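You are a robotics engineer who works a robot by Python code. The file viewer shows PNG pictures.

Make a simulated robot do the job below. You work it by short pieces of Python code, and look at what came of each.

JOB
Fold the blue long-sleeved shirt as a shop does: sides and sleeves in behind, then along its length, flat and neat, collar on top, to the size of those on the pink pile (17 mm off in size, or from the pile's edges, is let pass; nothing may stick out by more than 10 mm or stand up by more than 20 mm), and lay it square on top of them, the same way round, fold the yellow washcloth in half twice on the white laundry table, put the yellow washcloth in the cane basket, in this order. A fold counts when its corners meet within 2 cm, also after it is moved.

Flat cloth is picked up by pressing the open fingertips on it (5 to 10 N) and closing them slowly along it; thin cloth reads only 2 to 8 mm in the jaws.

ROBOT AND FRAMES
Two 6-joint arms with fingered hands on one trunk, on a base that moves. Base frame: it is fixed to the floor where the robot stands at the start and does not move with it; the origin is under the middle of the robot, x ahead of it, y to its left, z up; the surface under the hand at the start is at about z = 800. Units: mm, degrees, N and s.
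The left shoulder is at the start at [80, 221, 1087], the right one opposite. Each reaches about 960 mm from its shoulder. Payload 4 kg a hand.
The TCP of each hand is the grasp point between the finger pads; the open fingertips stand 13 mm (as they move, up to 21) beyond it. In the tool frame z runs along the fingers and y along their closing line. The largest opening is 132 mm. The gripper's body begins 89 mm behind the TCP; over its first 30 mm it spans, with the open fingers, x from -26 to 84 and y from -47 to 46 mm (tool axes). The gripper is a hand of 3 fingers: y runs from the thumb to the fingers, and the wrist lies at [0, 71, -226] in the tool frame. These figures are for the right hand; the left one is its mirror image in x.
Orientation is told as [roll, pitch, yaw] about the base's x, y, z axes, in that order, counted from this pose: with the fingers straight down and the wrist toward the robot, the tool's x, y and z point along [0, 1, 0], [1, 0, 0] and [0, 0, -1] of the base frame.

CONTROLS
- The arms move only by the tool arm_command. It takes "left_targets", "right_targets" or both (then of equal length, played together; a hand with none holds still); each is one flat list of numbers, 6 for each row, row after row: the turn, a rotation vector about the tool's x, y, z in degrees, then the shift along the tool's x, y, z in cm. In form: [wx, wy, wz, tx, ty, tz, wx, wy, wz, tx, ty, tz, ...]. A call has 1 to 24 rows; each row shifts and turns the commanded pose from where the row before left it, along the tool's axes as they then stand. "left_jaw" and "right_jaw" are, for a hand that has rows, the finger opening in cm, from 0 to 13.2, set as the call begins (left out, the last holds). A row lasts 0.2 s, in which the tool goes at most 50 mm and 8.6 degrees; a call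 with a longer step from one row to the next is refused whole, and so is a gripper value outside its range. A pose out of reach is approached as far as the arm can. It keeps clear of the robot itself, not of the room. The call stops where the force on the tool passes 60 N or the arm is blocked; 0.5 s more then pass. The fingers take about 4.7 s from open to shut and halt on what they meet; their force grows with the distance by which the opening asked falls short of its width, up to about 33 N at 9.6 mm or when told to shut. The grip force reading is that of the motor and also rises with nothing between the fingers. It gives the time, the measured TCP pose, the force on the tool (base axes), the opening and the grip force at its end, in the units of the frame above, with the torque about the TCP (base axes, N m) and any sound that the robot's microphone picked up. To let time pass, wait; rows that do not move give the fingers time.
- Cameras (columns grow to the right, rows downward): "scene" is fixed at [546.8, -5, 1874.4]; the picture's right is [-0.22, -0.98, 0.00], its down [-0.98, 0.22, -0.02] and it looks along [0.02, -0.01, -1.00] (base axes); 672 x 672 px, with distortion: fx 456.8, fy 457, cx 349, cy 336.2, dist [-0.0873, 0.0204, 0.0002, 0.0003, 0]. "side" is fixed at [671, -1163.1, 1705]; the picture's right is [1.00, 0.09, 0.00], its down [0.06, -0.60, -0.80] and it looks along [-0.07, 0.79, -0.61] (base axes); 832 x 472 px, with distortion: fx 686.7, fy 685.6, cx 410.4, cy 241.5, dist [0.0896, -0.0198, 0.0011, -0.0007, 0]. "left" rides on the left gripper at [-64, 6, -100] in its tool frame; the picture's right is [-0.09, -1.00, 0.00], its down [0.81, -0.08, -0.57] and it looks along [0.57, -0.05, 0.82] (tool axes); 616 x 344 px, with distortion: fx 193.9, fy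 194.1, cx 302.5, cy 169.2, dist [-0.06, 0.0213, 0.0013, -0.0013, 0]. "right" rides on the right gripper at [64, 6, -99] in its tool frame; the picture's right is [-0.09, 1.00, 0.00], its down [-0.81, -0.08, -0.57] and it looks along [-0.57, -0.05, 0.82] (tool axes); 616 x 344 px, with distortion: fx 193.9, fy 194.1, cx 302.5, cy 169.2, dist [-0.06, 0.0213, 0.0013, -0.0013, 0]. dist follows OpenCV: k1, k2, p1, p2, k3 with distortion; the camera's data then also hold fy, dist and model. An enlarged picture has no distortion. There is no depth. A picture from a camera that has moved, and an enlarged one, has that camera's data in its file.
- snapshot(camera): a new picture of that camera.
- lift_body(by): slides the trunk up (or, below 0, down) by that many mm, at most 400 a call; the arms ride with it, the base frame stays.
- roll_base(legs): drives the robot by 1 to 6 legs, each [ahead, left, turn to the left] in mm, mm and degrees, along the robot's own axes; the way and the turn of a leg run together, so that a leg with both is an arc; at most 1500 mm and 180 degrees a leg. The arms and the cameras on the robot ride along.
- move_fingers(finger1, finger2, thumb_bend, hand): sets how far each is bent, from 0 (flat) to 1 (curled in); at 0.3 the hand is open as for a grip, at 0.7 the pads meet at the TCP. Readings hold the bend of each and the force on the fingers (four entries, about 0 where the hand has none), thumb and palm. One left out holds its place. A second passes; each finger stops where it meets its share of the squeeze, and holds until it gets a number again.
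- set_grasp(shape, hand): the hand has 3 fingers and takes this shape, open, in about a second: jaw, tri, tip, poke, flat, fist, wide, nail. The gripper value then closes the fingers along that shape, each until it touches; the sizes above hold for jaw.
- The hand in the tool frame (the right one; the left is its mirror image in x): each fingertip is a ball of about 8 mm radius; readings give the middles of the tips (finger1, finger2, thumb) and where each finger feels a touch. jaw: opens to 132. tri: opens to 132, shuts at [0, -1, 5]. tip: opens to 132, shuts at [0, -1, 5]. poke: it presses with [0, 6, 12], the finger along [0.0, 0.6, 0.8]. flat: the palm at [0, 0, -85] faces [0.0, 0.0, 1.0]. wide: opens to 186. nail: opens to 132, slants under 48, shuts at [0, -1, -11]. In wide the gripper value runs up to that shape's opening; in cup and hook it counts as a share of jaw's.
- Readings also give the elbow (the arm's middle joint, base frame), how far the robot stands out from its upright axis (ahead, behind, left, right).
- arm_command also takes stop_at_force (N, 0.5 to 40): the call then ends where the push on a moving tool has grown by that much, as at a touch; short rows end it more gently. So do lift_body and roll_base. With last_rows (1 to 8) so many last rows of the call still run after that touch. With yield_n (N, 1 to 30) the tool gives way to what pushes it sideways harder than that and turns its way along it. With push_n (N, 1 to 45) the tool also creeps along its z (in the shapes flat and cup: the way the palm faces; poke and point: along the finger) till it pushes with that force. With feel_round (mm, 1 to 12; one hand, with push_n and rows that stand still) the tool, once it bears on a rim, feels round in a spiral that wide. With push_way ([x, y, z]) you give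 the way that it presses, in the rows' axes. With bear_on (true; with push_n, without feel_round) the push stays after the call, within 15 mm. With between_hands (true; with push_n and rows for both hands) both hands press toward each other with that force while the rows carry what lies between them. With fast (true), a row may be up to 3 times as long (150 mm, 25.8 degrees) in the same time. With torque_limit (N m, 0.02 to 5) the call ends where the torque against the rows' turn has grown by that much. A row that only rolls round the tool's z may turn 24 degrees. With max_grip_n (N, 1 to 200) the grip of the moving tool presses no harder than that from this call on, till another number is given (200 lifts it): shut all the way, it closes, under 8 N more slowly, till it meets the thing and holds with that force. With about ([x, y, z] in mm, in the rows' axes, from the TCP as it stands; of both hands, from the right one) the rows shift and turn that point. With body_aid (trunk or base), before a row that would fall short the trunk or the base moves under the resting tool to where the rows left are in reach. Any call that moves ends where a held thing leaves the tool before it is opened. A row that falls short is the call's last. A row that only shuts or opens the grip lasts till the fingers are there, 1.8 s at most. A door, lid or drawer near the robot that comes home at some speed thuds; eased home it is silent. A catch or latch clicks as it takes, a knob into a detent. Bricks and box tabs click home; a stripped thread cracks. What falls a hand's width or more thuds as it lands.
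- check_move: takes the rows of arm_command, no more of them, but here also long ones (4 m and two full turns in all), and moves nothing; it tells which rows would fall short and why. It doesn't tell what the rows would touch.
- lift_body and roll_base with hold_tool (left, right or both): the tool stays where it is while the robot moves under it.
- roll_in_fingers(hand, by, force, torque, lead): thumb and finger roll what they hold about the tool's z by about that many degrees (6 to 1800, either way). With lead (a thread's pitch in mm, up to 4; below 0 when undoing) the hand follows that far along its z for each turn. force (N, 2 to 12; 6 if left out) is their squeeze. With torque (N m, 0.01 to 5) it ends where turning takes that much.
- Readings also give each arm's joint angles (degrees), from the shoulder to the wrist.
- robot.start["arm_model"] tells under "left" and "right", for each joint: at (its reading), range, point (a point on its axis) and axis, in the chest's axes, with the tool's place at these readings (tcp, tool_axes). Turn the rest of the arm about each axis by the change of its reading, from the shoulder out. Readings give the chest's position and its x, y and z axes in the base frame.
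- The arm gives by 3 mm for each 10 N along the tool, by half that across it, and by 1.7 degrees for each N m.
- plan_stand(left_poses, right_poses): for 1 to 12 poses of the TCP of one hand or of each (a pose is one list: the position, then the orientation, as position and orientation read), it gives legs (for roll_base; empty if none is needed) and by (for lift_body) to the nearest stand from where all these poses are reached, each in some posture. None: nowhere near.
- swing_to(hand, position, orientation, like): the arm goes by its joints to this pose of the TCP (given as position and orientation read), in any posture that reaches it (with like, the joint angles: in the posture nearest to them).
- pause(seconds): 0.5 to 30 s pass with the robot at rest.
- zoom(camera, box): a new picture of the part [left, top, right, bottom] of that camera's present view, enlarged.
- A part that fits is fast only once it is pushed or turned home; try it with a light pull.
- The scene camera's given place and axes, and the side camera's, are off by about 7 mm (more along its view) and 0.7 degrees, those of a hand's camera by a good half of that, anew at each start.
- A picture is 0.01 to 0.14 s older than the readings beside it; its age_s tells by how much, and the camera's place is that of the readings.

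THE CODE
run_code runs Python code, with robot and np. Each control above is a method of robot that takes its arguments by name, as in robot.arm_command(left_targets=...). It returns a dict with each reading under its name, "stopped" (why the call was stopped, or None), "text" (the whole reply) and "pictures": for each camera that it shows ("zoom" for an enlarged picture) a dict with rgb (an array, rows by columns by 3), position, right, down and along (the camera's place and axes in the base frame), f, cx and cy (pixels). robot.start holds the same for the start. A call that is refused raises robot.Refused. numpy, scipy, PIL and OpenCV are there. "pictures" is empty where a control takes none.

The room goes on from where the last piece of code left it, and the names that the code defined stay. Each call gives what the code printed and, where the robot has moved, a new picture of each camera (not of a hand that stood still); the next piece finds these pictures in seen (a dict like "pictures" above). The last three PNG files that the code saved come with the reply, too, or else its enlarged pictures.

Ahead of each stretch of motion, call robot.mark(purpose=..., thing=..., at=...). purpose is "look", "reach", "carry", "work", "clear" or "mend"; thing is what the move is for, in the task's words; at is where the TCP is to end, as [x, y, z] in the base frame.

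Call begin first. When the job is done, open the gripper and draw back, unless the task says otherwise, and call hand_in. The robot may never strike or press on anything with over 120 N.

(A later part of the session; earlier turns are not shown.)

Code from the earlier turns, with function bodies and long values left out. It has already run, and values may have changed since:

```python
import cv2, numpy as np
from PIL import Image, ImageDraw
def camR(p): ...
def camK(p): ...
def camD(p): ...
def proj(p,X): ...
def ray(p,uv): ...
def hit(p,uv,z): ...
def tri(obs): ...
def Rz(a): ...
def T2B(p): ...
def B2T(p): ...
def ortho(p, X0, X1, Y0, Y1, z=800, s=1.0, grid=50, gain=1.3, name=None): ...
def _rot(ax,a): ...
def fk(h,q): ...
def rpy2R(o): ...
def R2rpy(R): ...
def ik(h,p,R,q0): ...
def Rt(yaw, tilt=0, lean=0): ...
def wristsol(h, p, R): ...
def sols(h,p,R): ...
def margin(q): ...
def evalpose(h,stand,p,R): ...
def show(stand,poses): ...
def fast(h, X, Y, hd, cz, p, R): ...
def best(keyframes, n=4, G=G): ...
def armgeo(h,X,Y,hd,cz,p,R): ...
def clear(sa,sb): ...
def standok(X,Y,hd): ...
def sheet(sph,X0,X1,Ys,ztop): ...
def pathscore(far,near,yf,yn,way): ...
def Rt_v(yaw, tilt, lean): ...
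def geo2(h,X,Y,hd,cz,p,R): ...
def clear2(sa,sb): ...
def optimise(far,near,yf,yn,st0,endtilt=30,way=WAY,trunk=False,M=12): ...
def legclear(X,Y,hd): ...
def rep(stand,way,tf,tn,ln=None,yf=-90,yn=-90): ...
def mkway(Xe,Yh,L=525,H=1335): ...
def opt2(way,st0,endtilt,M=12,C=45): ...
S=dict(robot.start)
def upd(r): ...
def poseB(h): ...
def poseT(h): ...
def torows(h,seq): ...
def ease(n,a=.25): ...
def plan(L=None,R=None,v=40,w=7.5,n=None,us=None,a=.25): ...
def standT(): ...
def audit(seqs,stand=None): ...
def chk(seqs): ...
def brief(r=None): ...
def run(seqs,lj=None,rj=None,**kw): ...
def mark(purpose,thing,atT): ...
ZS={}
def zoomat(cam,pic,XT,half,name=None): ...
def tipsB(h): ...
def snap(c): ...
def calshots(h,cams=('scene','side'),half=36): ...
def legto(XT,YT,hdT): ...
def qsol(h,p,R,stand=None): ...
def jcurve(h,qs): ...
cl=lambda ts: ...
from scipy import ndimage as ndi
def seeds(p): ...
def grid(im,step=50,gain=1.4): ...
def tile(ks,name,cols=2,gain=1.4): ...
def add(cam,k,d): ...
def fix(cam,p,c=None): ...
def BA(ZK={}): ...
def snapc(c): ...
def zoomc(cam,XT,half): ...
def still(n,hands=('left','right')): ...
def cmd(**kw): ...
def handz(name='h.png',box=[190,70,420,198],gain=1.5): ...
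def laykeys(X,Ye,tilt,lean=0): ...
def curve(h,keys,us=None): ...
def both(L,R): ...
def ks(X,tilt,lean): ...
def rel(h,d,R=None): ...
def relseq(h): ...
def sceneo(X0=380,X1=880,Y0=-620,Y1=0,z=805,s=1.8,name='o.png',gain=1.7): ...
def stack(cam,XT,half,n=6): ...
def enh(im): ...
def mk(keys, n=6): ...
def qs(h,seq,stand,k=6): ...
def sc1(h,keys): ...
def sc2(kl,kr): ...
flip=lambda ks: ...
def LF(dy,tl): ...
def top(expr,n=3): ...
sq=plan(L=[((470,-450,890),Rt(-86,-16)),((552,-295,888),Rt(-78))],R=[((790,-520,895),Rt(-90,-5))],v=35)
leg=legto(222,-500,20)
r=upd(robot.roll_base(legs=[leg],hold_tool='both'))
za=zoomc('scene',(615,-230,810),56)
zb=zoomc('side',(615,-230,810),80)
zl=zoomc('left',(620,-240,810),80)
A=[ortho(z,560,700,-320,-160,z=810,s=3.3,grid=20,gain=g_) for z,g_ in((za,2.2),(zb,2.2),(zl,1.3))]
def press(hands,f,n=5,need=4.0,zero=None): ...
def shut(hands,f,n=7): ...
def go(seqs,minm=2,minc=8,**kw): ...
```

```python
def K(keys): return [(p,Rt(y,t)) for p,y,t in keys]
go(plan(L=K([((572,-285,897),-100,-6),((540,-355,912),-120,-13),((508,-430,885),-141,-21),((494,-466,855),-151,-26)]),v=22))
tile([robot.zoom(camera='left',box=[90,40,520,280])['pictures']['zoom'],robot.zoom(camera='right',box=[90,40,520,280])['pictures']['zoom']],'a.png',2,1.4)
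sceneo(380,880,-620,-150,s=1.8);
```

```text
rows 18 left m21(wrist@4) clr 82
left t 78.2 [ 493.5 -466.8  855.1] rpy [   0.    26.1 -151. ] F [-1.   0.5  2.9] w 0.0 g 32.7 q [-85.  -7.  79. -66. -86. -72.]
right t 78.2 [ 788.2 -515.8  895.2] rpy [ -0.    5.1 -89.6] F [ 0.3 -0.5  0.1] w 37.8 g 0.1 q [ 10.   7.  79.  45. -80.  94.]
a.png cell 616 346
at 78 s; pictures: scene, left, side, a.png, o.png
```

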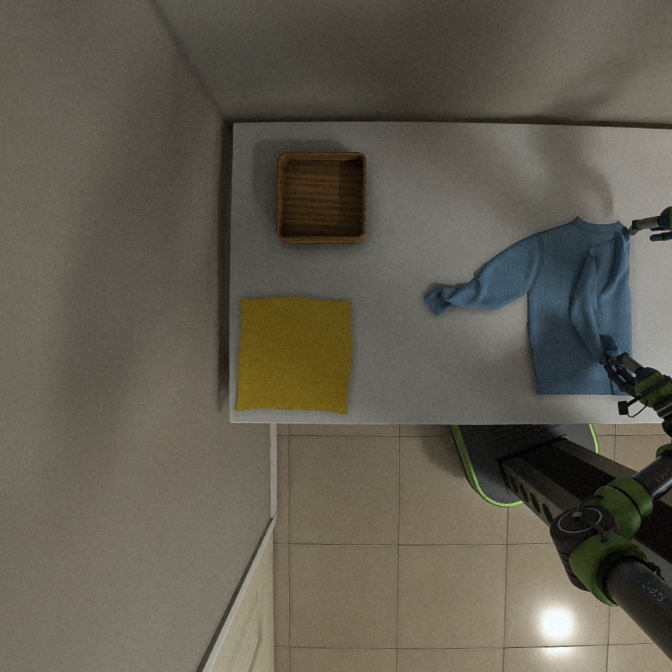

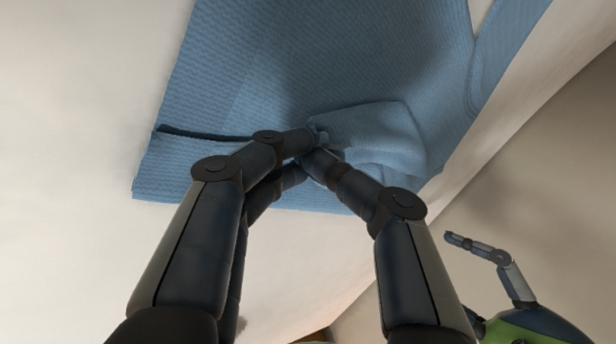

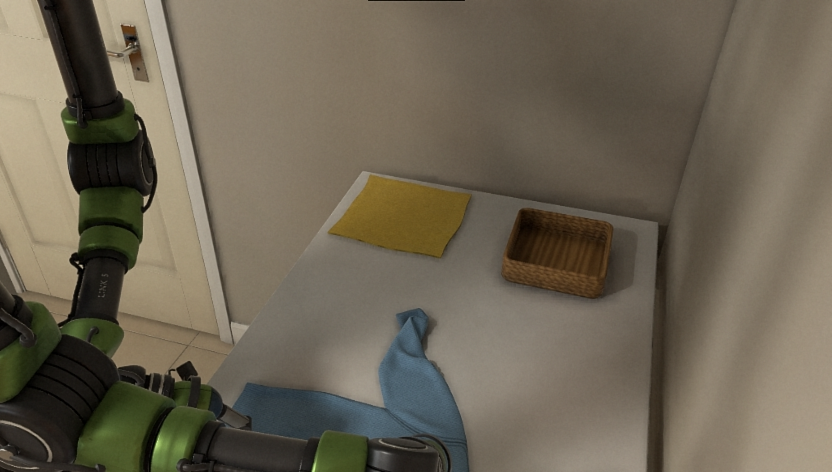

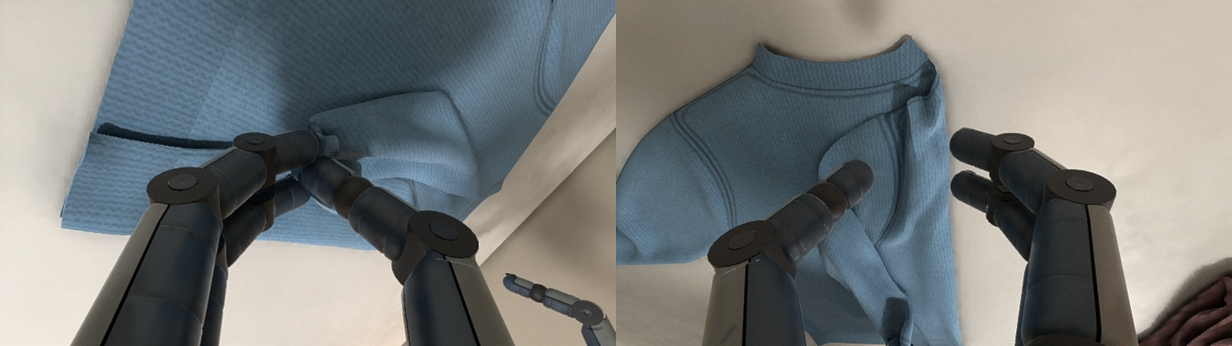

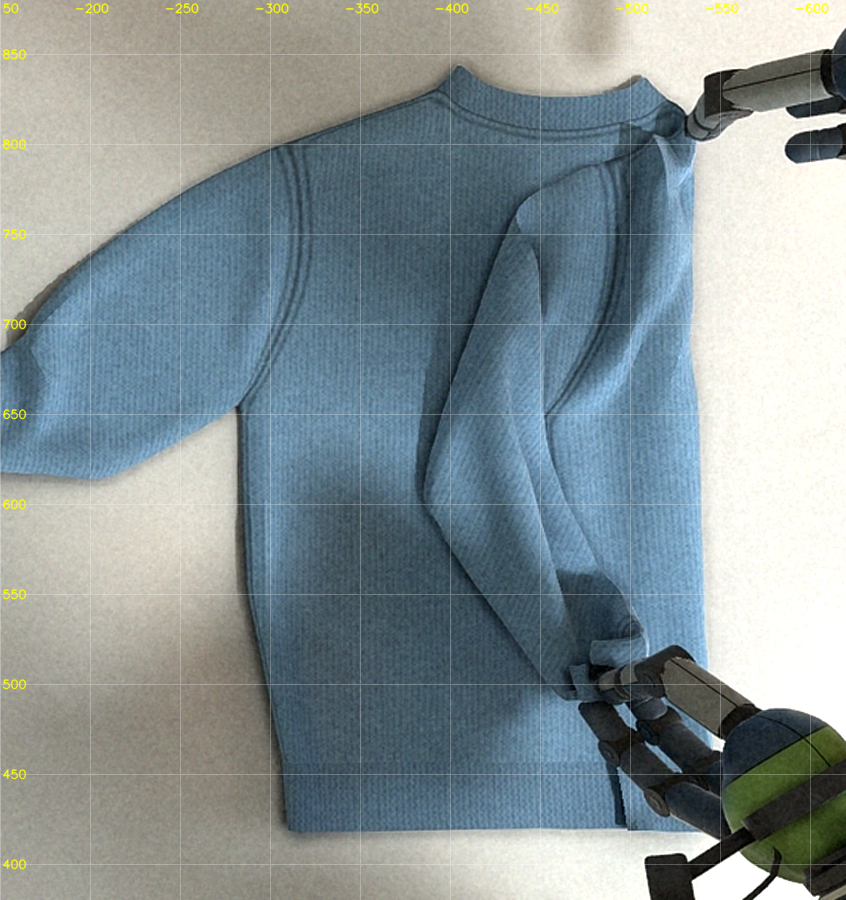

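```python
go(plan(L=K([((491,-482,840),-155,-29),((489,-491,830),-157,-31)]),v=10))
def release(hs,jaw,back=30,up=50,n=None):
    sq={}
    for h in hs:
        p,R=poseT(h);b=-R[:,2].copy();b[2]=0;b/=max(np.linalg.norm(b),1e-6)
        sq[h]=[(p+b*x*back/29+[0,0,z*up/52],R) for x,z in[(1,1.5),(2,3.5),(4,5.5),(8,8),(15,14),(22,24),(27,37),(29,47),(29,52)]]
    return go(sq,**{h[0]+'j':jaw for h in hs})
mark('clear','blue shirt sleeve',(462,-502,880))
release(['left'],28)
tile([robot.zoom(camera='left',box=[90,40,520,280])['pictures']['zoom'],robot.zoom(camera='right',box=[90,40,520,280])['pictures']['zoom']],'a.png',2,1.4)
sceneo(380,880,-620,0,s=1.8);
```

```text
rows 5 left m17(yaw@4) clr 117
left t 79.6 [ 489.4 -490.6  830.2] rpy [  -0.4   30.7 -157.1] F [-1.2 -0.2  2.7] w 0.0 g 32.7 q [-90.  -3.  68. -71. -85. -66.]
right t 79.6 [ 788.3 -516.   895.2] rpy [ -0.    5.1 -89.6] F [ 0.3 -0.5  0.3] w 37.8 g 0.1 q [ 10.   7.  79.  45. -80.  94.]
rows 9 left m12(yaw@7) clr 123
left t 81.8 [ 461.1 -502.3  879.4] rpy [  -0.5   30.7 -157.1] F [-1.5 -0.3  2.2] w 28.5 g 0.1 q [-96.  -6.  81. -69. -93. -73.]
right t 81.8 [ 788.2 -515.8  895.2] rpy [ -0.    5.1 -89.6] F [ 0.2 -0.5  0.2] w 37.8 g 0.1 q [ 10.   7.  79.  45. -80.  94.]
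a.png cell 616 346
at 82 s; pictures: scene, left, side, a.png, o.png
```

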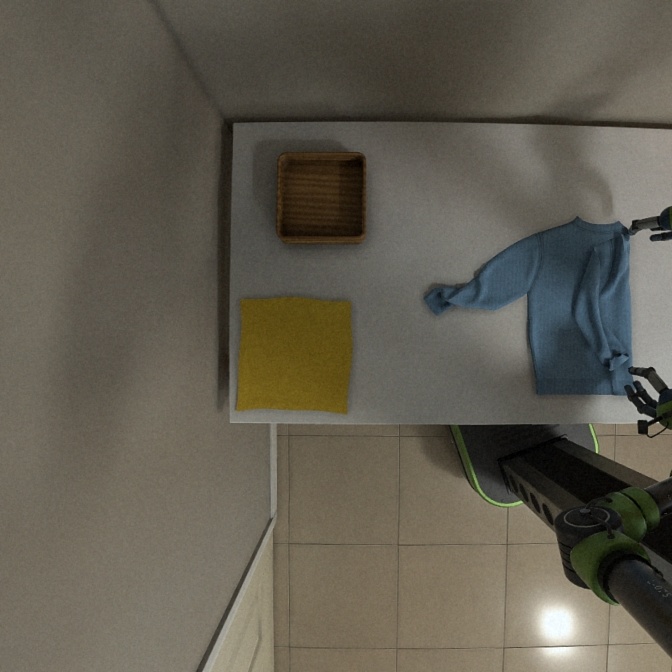

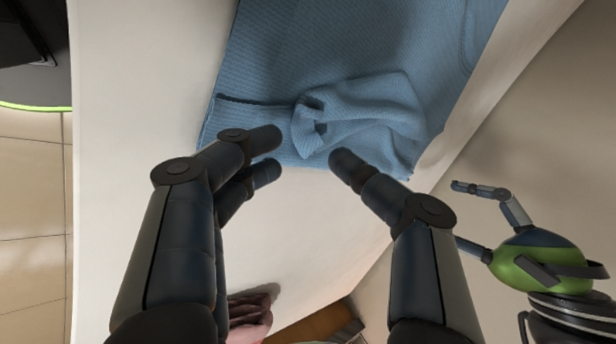

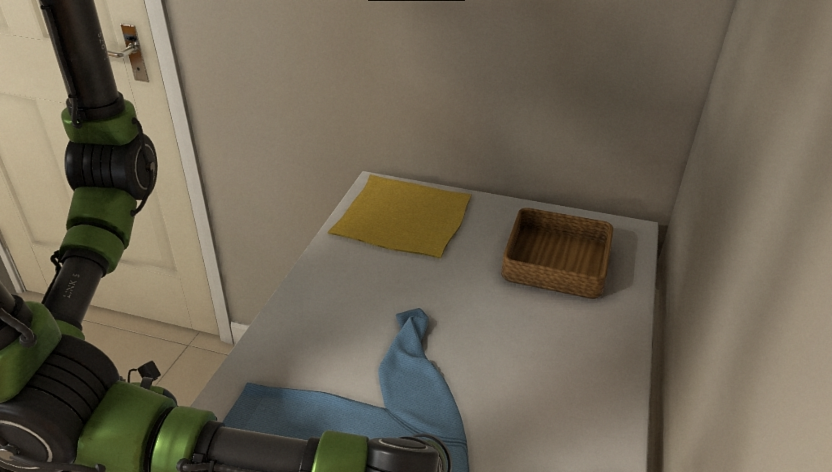

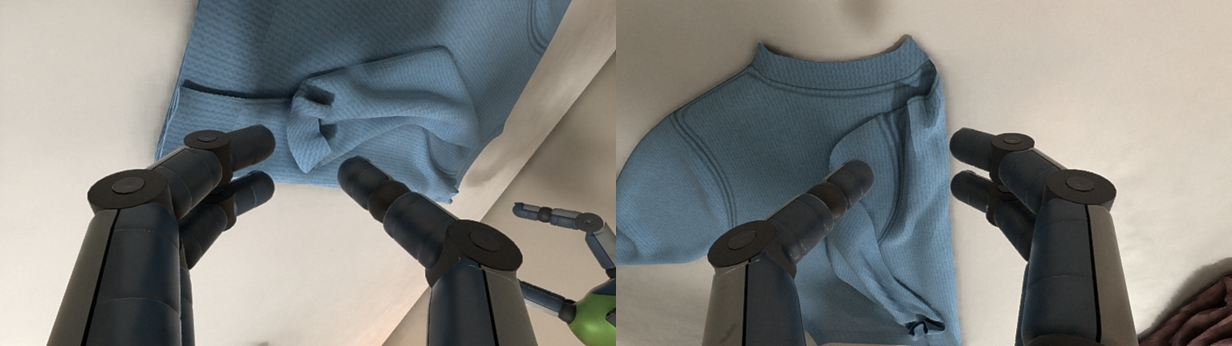

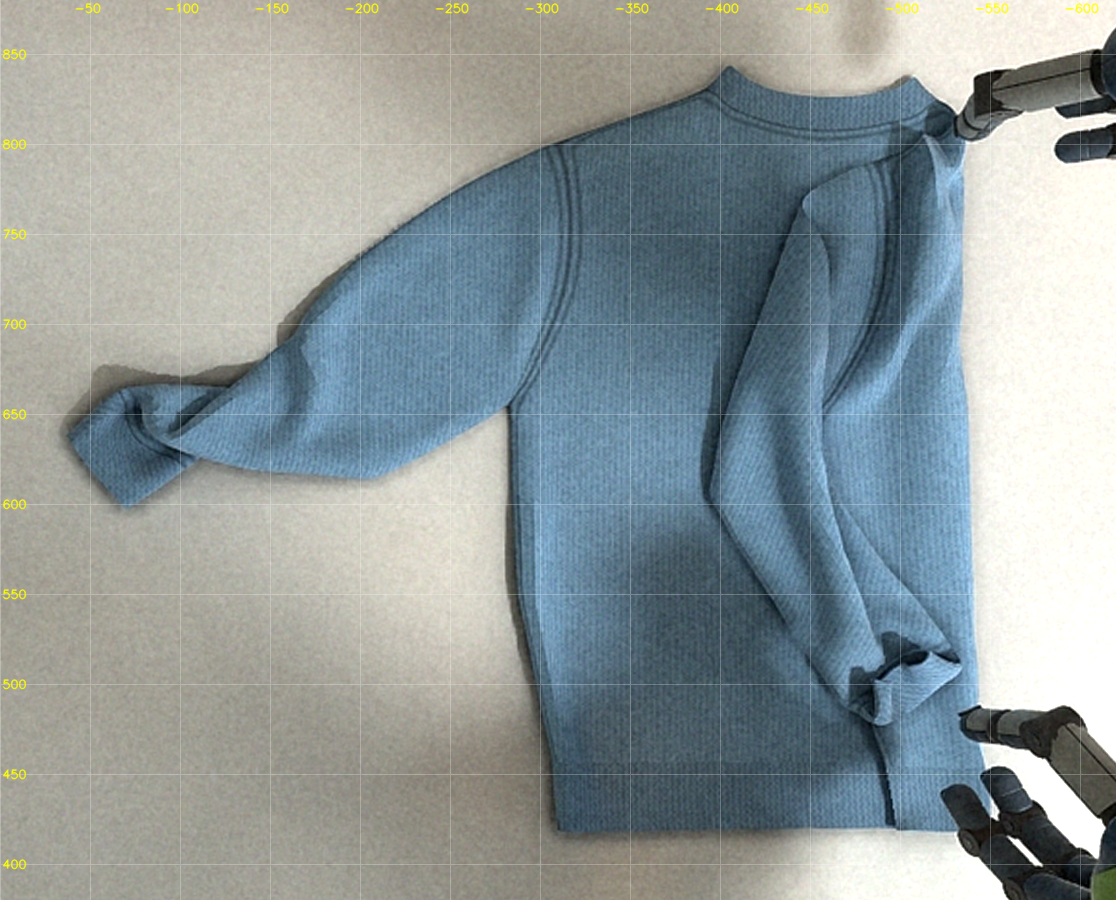

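```python
def warp(p,X0,X1,Y0,Y1,z,s):
    H=int((X1-X0)*s);W=int((Y1-Y0)*s);k=8
    xs=X1-(np.linspace(0,H-1,H//k+2)+.5)/s;ys=Y1-(np.linspace(0,W-1,W//k+2)+.5)/s
    XX,YY=np.meshgrid(xs,ys,indexing='ij');uv=proj(p,T2B(np.c_[XX.ravel(),YY.ravel(),np.full(XX.size,z)])).reshape(*XX.shape,2)
    uv=np.stack([ndi.zoom(uv[...,i],(H/XX.shape[0],W/XX.shape[1]),order=1) for i in(0,1)],-1).astype(np.float32)
    return cv2.remap(p['g'],uv[...,0],uv[...,1],cv2.INTER_LINEAR)
def heights(ps,X0,X1,Y0,Y1,z0=798,z1=850,s=1.5,sig=7):
    for p in ps: p['g']=p['rgb'].astype(np.float32).mean(2)
    zs=np.arange(z0,z1,1.);C=[]
    for z in zs:
        N=[]
        for p in ps:
            g=warp(p,X0,X1,Y0,Y1,z,s)+1;g=cv2.GaussianBlur(g,(0,0),1.)/cv2.GaussianBlur(g,(0,0),5)-1
            N.append(g/np.sqrt(cv2.GaussianBlur(g*g,(0,0),sig)+1e-5))
        C.append(sum(cv2.GaussianBlur(N[i]*N[j],(0,0),sig) for i in range(len(N)) for j in range(i))/(len(N)*(len(N)-1)/2))
    C=np.array(C);return zs[C.argmax(0)],C.max(0)
zl=zoomc('left',(560,-470,815),110);zr2=zoomc('right',(640,-470,815),130);zc=zoomc('scene',(630,-460,815),85)
tile([zl,zr2],'a.png',2,1.4);tile([zc],'b.png',1,1.8)
```

```text
a.png cell 616 346
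b.png cell 672 672
at 82 s; pictures: a.png, b.png
```

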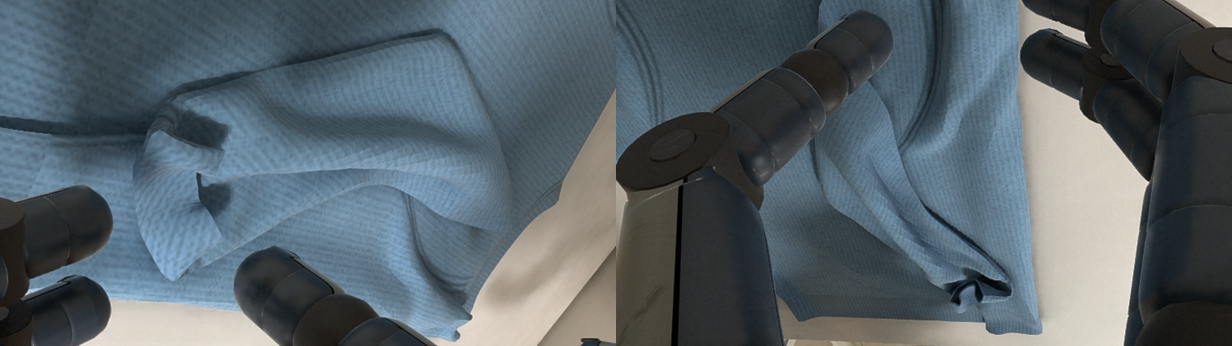

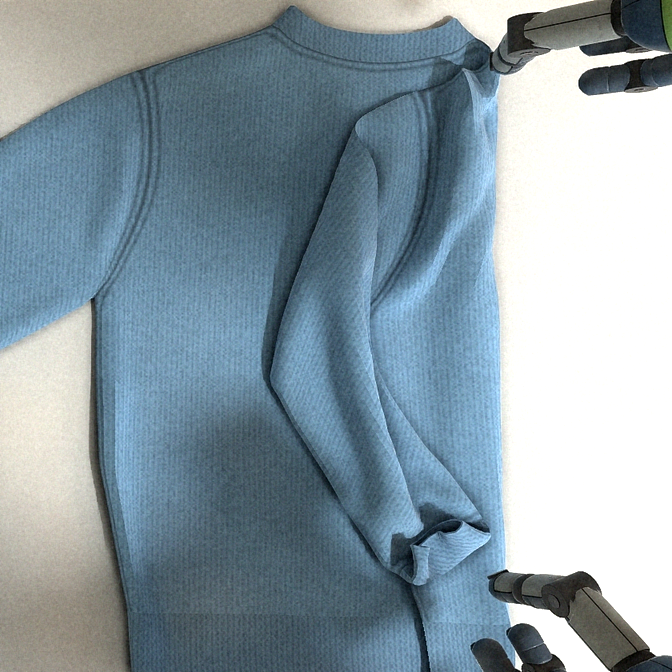

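```python
def T3(*o):
    X,e=tri(list(o));return B2T(X).round(1),round(max(e),1)
print('sleeve corner',T3((zc,(273,378)),(zl,(443,33))))
print('cuff tip',T3((zc,(463,521)),(zl,(220,238))),T3((zc,(463,521)),(zr2,(975-616,278))))
print('cuff tip2',T3((zc,(411,545)),(zl,(223,150))))
print('cuff right',T3((zc,(490,536)),(zl,(171,279))),T3((zc,(490,536)),(zr2,(1011-616,293))))
r_=snapc('right');l_=snapc('left')
za=zoomc('right',(770,-480,815),110);tile([za],'a.png',1,1.5)
```

```text
sleeve corner (array([ 604.9, -393.4,  808.7]), np.float64(1.5))
cuff tip (array([ 517.9, -500.1,  831.3]), np.float64(1.3)) (array([ 520.6, -497.8,  824.9]), np.float64(6.9))
cuff tip2 (array([ 502.7, -471.5,  828.4]), np.float64(0.0))
cuff right (array([ 509.1, -520.4,  826.5]), np.float64(0.5)) (array([ 509.5, -520.2,  825.8]), np.float64(1.1))
a.png cell 616 346
at 82 s; pictures: a.png
```

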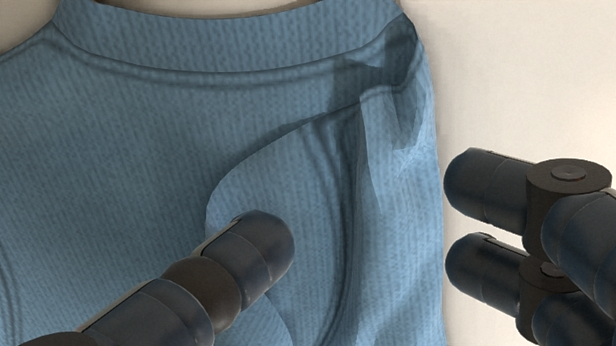

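```python
X,Y,hd,_=standT();st=(X,Y,hd,1497)
gL=np.array([440,-329,819.]);gR=np.array([752,-256,820.])
SFL=[((440,-329,816),-270,0),((440,-345,834),-270,10),((440,-372,836),-270,25),((440,-396,822),-270,40)]
SFR=[((752,-256,817),-104,0),((752,-290,875),-98,-8),((752,-370,893),-88,-18),((752,-444,842),-78,-30)]
audit({'left':mk(SFL),'right':mk(SFR)},st);qs('left',mk(SFL),st);qs('right',mk(SFR),st)
sq=plan(L=K([((445,-440,900),-195,-12),((440,-365,890),-245,0),((440,-329,864),-270,0)]),R=K([((772,-380,905),-96,-2),((752,-256,866),-104,0)]),v=35,w=8);audit(sq)
qs('left',sq['left'],standT(),3)
zz=zoomc('scene',(620,-290,805),100)
Image.fromarray(np.hstack([ortho(zz,400,560,-400,-260,z=804,s=4,grid=20,gain=1.8),ortho(zz,680,840,-340,-180,z=804,s=4,grid=20,gain=1.8)])).save('a.png')
```

```text
rows 19 left m31(wrist@0) right m19(reach@0) clr 100
    [-18, -23, 103, 40, -84, 82]    [-32, -23, 108, 30, -79, 98]    [-52, -18, 104, 13, -79, 120]    [-65, -9, 92, 0, -83, 135]
    [-24, 24, 50, 30, -43, 132]    [-18, 14, 73, 39, -55, 123]    [-4, 7, 82, 56, -71, 101]    [11, 10, 63, 70, -87, 74]
rows 20 left m12(yaw@0) right m21(reach@19) clr 124
    [-95, -7, 82, -69, -92, -74]    [-93, -15, 93, -67, -80, -83]    [-79, -27, 108, -53, -52, -108]    [-56, -32, 113, -8, -33, -171]    [-36, -30, 112, 32, -51, 128]    [-23, -26, 108, 40, -74, 97]    [-18, -23, 104, 40, -84, 83]
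at 82 s; pictures: a.png
```

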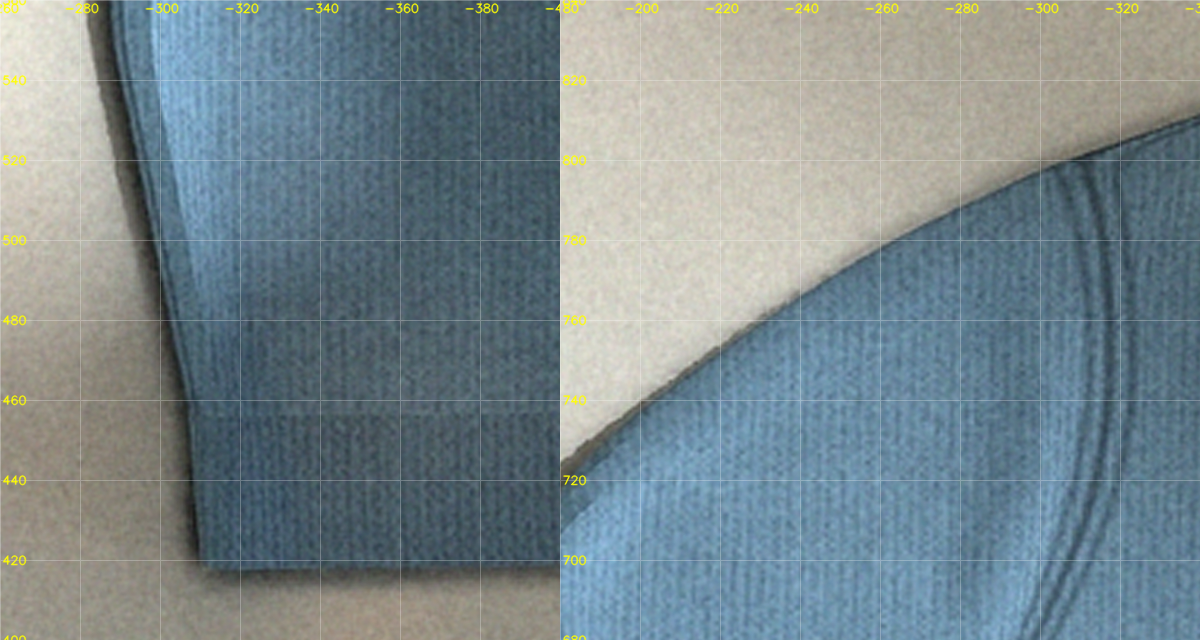

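```python
for cz in(1497,1520,1542):
    st=(X,Y,hd,cz)
    for tl in(0,-15,-30):
        for yw in(-90,-105):
            sl=[((440,-329,816),yw,0),((440,-345,834),yw,tl*.2),((440,-372,836),yw,tl*.6),((440,-394,824),yw,tl)]
            print(cz,tl,yw,end=' ');audit({'left':mk(sl),'right':mk(SFR)},st)
jc=jcurve('left',[qsol('left',np.array([440,-329,864.]),Rt(90))])
sq=plan(L=jc,v=40,w=8);audit(sq);print(np.array([np.r_[p,R[:,2]*100] for p,R in sq['left']])[::3].round())
```

```text
1497 0 -90 rows 19 left m5(wrist@18) right m19(reach@0) clr 66
1497 0 -105 rows 19 left m12(wrist@18) right m19(reach@0) clr 82
1497 -15 -90 rows 19 left m-6(wrist@18) right m19(reach@0) clr 62
1497 -15 -105 rows 19 left m2(wrist@18) right m19(reach@0) clr 80
1497 -30 -90 rows 19 left m-13(wrist@18) right m19(reach@0) clr 52
1497 -30 -105 rows 19 left m-7(wrist@18) right m19(reach@0) clr 75
1520 0 -90 rows 19 left m8(wrist@18) right m12(reach@0) clr 73
1520 0 -105 rows 19 left m15(wrist@18) right m12(reach@0) clr 88
1520 -15 -90 rows 19 left m-2(wrist@18) right m12(reach@0) clr 68
1520 -15 -105 rows 19 left m5(wrist@18) right m12(reach@0) clr 85
1520 -30 -90 rows 19 left m-10(wrist@18) right m12(reach@0) clr 59
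1520 -30 -105 rows 19 left m-4(wrist@18) right m12(reach@0) clr 83
1542 0 -90 rows 19 left m11(wrist@16) right m4(reach@0) clr 81
1542 0 -105 rows 19 left m18(wrist@18) right m4(reach@0) clr 95
1542 -15 -90 rows 19 left m1(wrist@18) right m4(reach@0) clr 75
1542 -15 -105 rows 19 left m7(wrist@18) right m4(reach@0) clr 92
1542 -30 -90 rows 19 left m-6(wrist@18) right m4(reach@0) clr 67
1542 -30 -105 rows 19 left m-1(wrist@18) right m4(reach@0) clr 90
rows 45 left m12(yaw@0) clr 106
[[ 461. -502.  879.   47.   20.  -86.]
 [ 463. -499.  873.   44.   18.  -88.]
 [ 467. -493.  863.   40.   12.  -91.]
 [ 473. -484.  850.   37.    2.  -93.]
 [ 482. -472.  840.   37.   -9.  -93.]
 [ 493. -457.  836.   41.  -16.  -90.]
 [ 503. -436.  835.   47.  -17.  -86.]
 [ 511. -411.  836.   53.  -12.  -84.]
 [ 512. -384.  837.   55.   -2.  -84.]
 [ 505. -357.  839.   51.    8.  -86.]
 [ 491. -336.  840.   41.   15.  -90.]
 [ 473. -324.  844.   27.   17.  -95.]
 [ 456. -323.  851.   14.   12.  -98.]
 [ 446. -326.  858.    5.    5. -100.]
 [ 441. -328.  863.    1.    1. -100.]]
at 82 s; pictures: none, as the robot has not moved
```

```python
gL=np.array([443,-331,820.]);gR=np.array([751,-259,821.])
sq=plan(L=K([((448,-410,885),-128,-12),(gL+[0,0,24],-101,0)]),R=K([((770,-370,900),-95,-2),(gR+[0,0,24],-99,0)]),v=35,w=7)
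mark('reach','blue shirt',gL-[0,0,4])
go(sq,lj=24,rj=34)
def tipsT(h): return B2T(tipsB(h))
def overlay(cam,h,X0,X1,Y0,Y1,z=804,s=4,gain=1.4,half=110,pts=None):
    im=ortho(zoomc(cam,((X0+X1)/2,(Y0+Y1)/2,z),half),X0,X1,Y0,Y1,z=z,s=s,grid=20,gain=gain)
    for t in (tipsT(h) if pts is None else pts): cv2.circle(im,(int((Y1-t[1])*s),int((X1-t[0])*s)),int(8*s),(255,0,0),1)
    return im
Image.fromarray(np.hstack([overlay('left','left',390,520,-400,-260,half=150),overlay('right','right',690,820,-330,-190,half=150)])).save('a.png')
```

```text
rows 13 left m12(yaw@0) right m14(reach@12) clr 75
left t 85.6 [ 444.  -330.5  844. ] rpy [   0.1   -0.2 -101.1] F [0.5 0.5 1.9] w 24.3 g 0.1 q [-53. -18.  97. -37. -95. -66.]
right t 85.6 [ 750.7 -259.6  844.2] rpy [  0.3   0.1 -99. ] F [0.2 0.  0.4] w 33.3 g 0.0 q [-24.  25.  45.  35. -42. 122.]
at 86 s; pictures: scene, right, left, side, a.png
```

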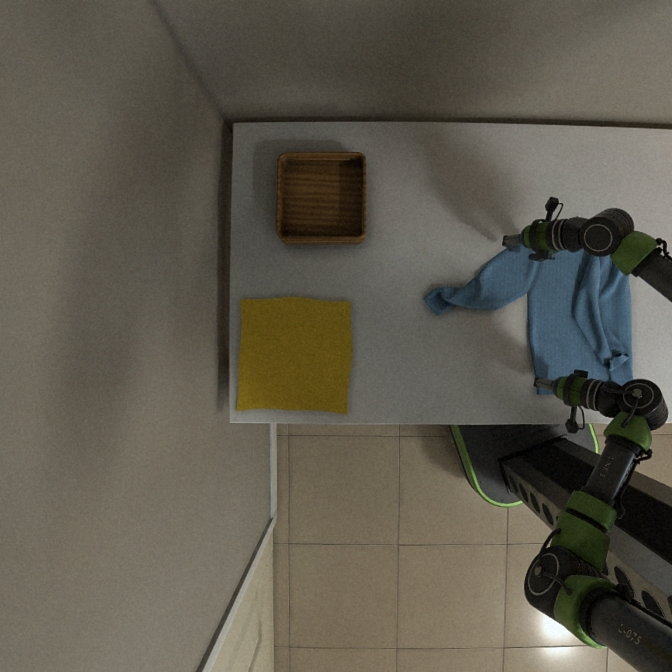

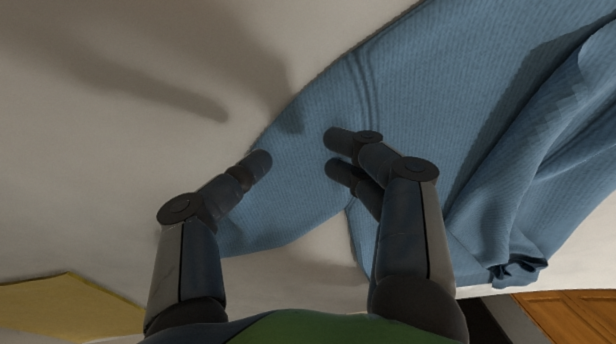

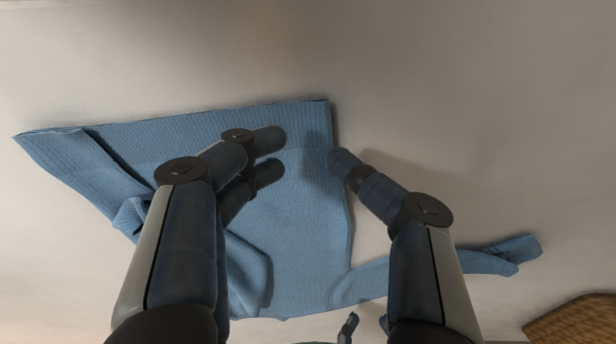

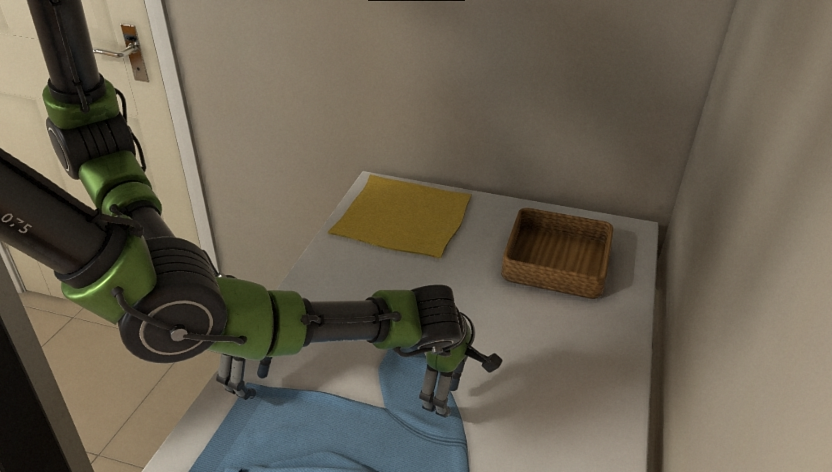

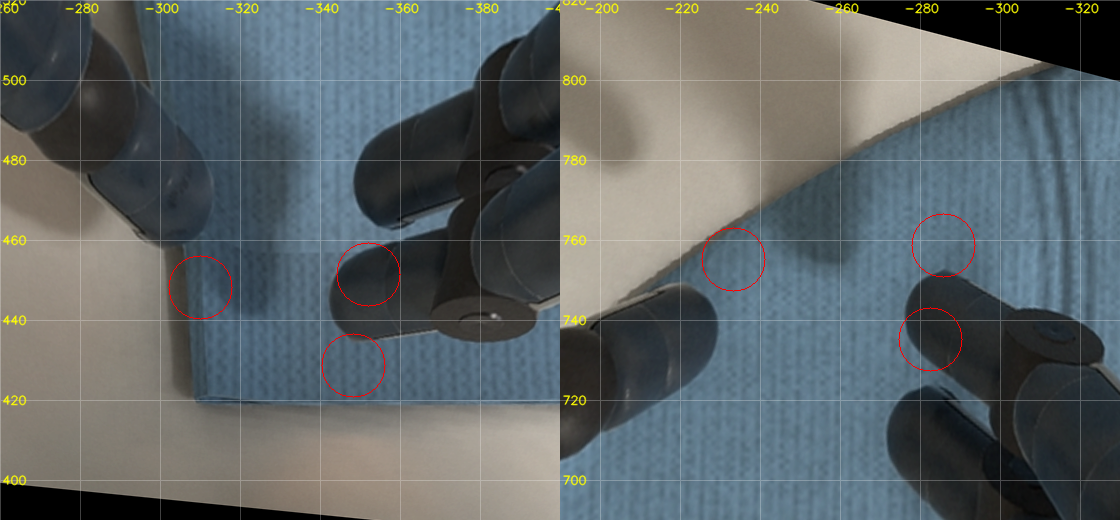

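```python
r=upd(robot.lift_body(by=-24));brief(r)
H2=['left','right']
press(H2,8);mark('work','blue shirt',(443,-394,824));shut(H2,8)
handz(box=[150,50,460,224]);sceneo(380,880,-620,0,s=1.8);
```

```text
left t 86.4 [ 443.3 -329.9  819.9] rpy [   0.1   -0.2 -101.1] F [0.8 0.8 1.6] w 24.3 g 0.0 q [-53. -18.  97. -37. -95. -66.]
right t 86.4 [ 751.8 -259.3  820.3] rpy [  0.2   0.1 -99. ] F [-0.1 -0.   0.7] w 33.3 g 0.1 q [-23.  26.  45.  35. -42. 122.]
left t 88.0 [ 443.2 -331.   815.9] rpy [   0.1   -0.3 -101.1] F [-0.5 -0.3  7.2] w 23.7 g 0.1 q [-53. -18.  96. -37. -94. -66.]
right t 88.0 [ 751.5 -259.5  816.8] rpy [  0.3   0.  -99.1] F [-0.6 -0.9  7.3] w 34.2 g 0.1 q [-24.  26.  43.  36. -41. 121.]
left t 91.7 [ 444.3 -330.7  815.4] rpy [   0.2   -0.2 -101.1] F [0.2 0.7 8. ] w 0.0 g 33.2 q [-53. -18.  96. -37. -94. -66.]
right t 91.7 [ 751.7 -259.5  816.6] rpy [  0.3   0.1 -99. ] F [-1.9 -1.6  9.7] w 0.0 g 33.3 q [-23.  26.  43.  36. -41. 121.]
left [[-11.8, 1.9, 4.5], [11.3, 3.9, 4.4], [0.4, -3.4, 3.7]]
right [[11.5, 6.5, 4.9], [-12.2, 8.3, 5.0], [-0.2, -3.9, 3.1]]
h.png cell 616 346
at 92 s; pictures: scene, right, left, side, h.png, o.png
```

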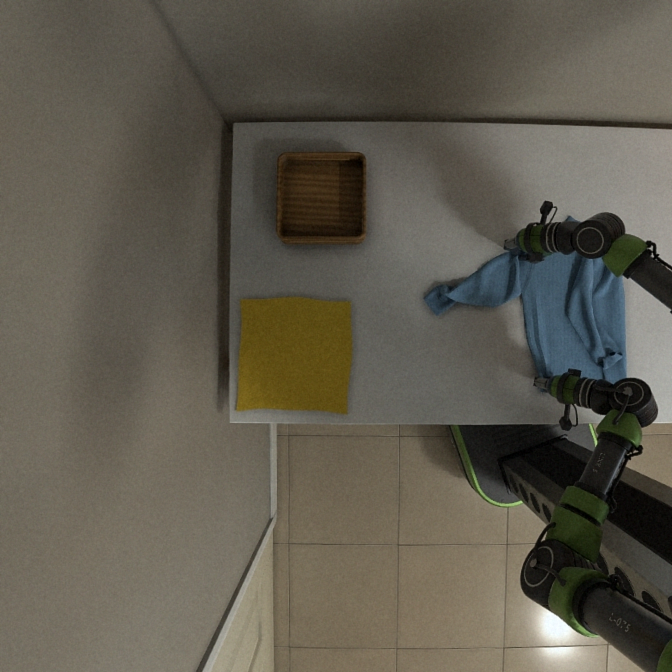

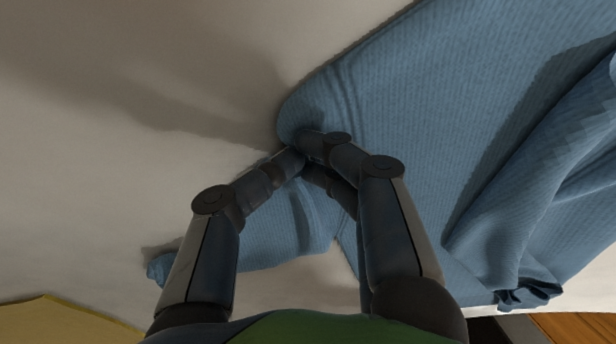

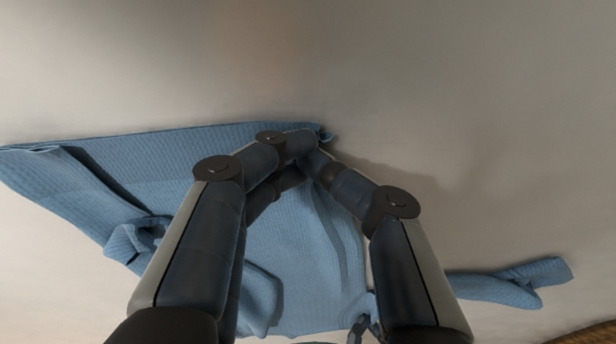

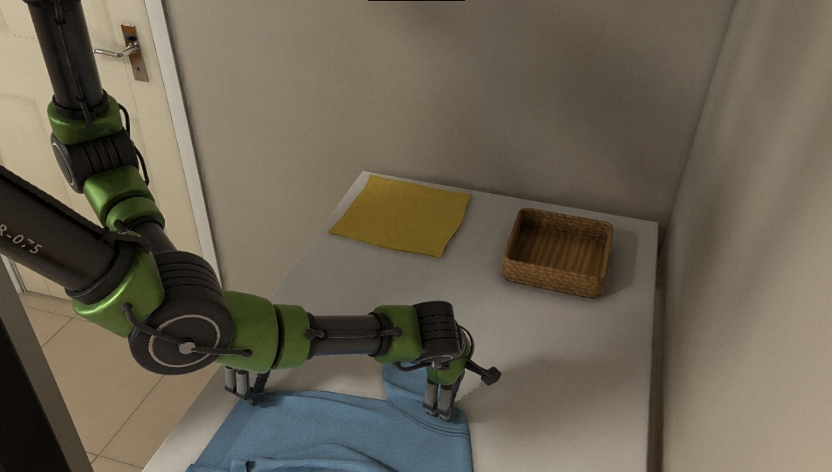

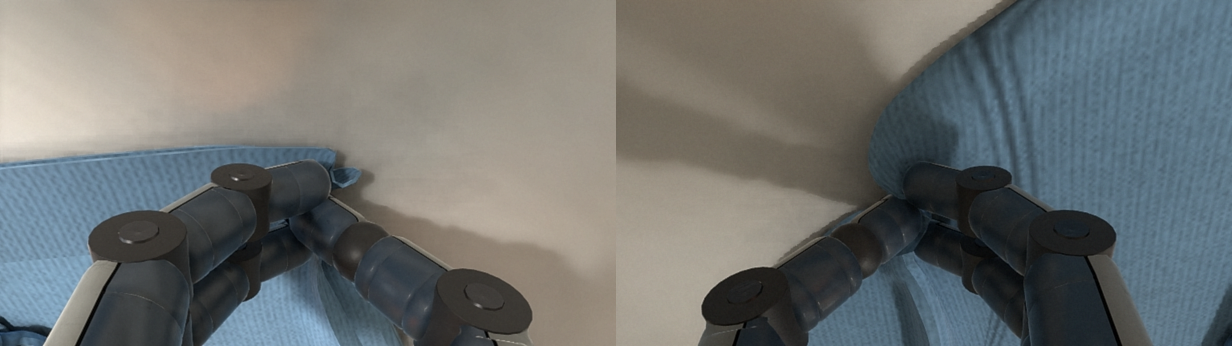

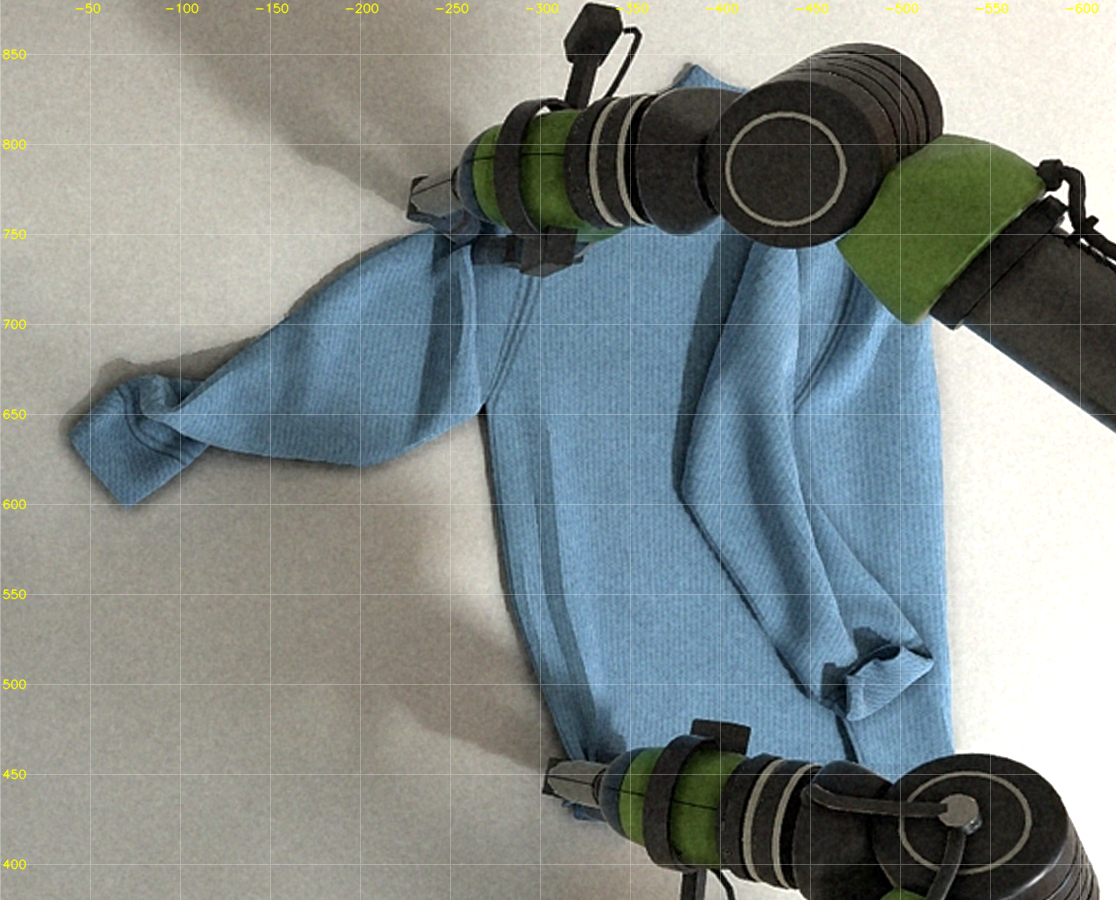

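```python
L=K([((444,-334,824),-101,-2),((444,-344,833),-101,-6),((444,-358,833),-101,-10),((444,-371,826),-101,-14)])
R=K([((752,-270,850),-97,-4),((752,-312,885),-92,-12),((752,-375,882),-86,-22),((752,-416,846),-82,-30)])
us=[.2,.48,.76,1]
go(plan(L=L,R=R,us=us,n=14))
handz(box=[110,30,520,260]);sceneo(380,880,-620,0,s=1.8);
```

```text
rows 14 left m5(wrist@13) right m13(reach@0) clr 83
left t 95.8 [ 443.5 -371.4  823.9] rpy [  -0.1   13.8 -101. ] F [0.8 1.2 2.6] w 0.0 g 33.1 q [ -69.   -9.   86.  -43. -110.  -55.]
right t 95.8 [ 751.5 -415.8  842.2] rpy [ -0.3  29.8 -81.9] F [-0.6 -0.2  0.4] w 0.0 g 33.1 q [  7.  10.  60.  72. -79.  73.]
h.png cell 616 346
at 96 s; pictures: scene, right, left, side, h.png, o.png
```

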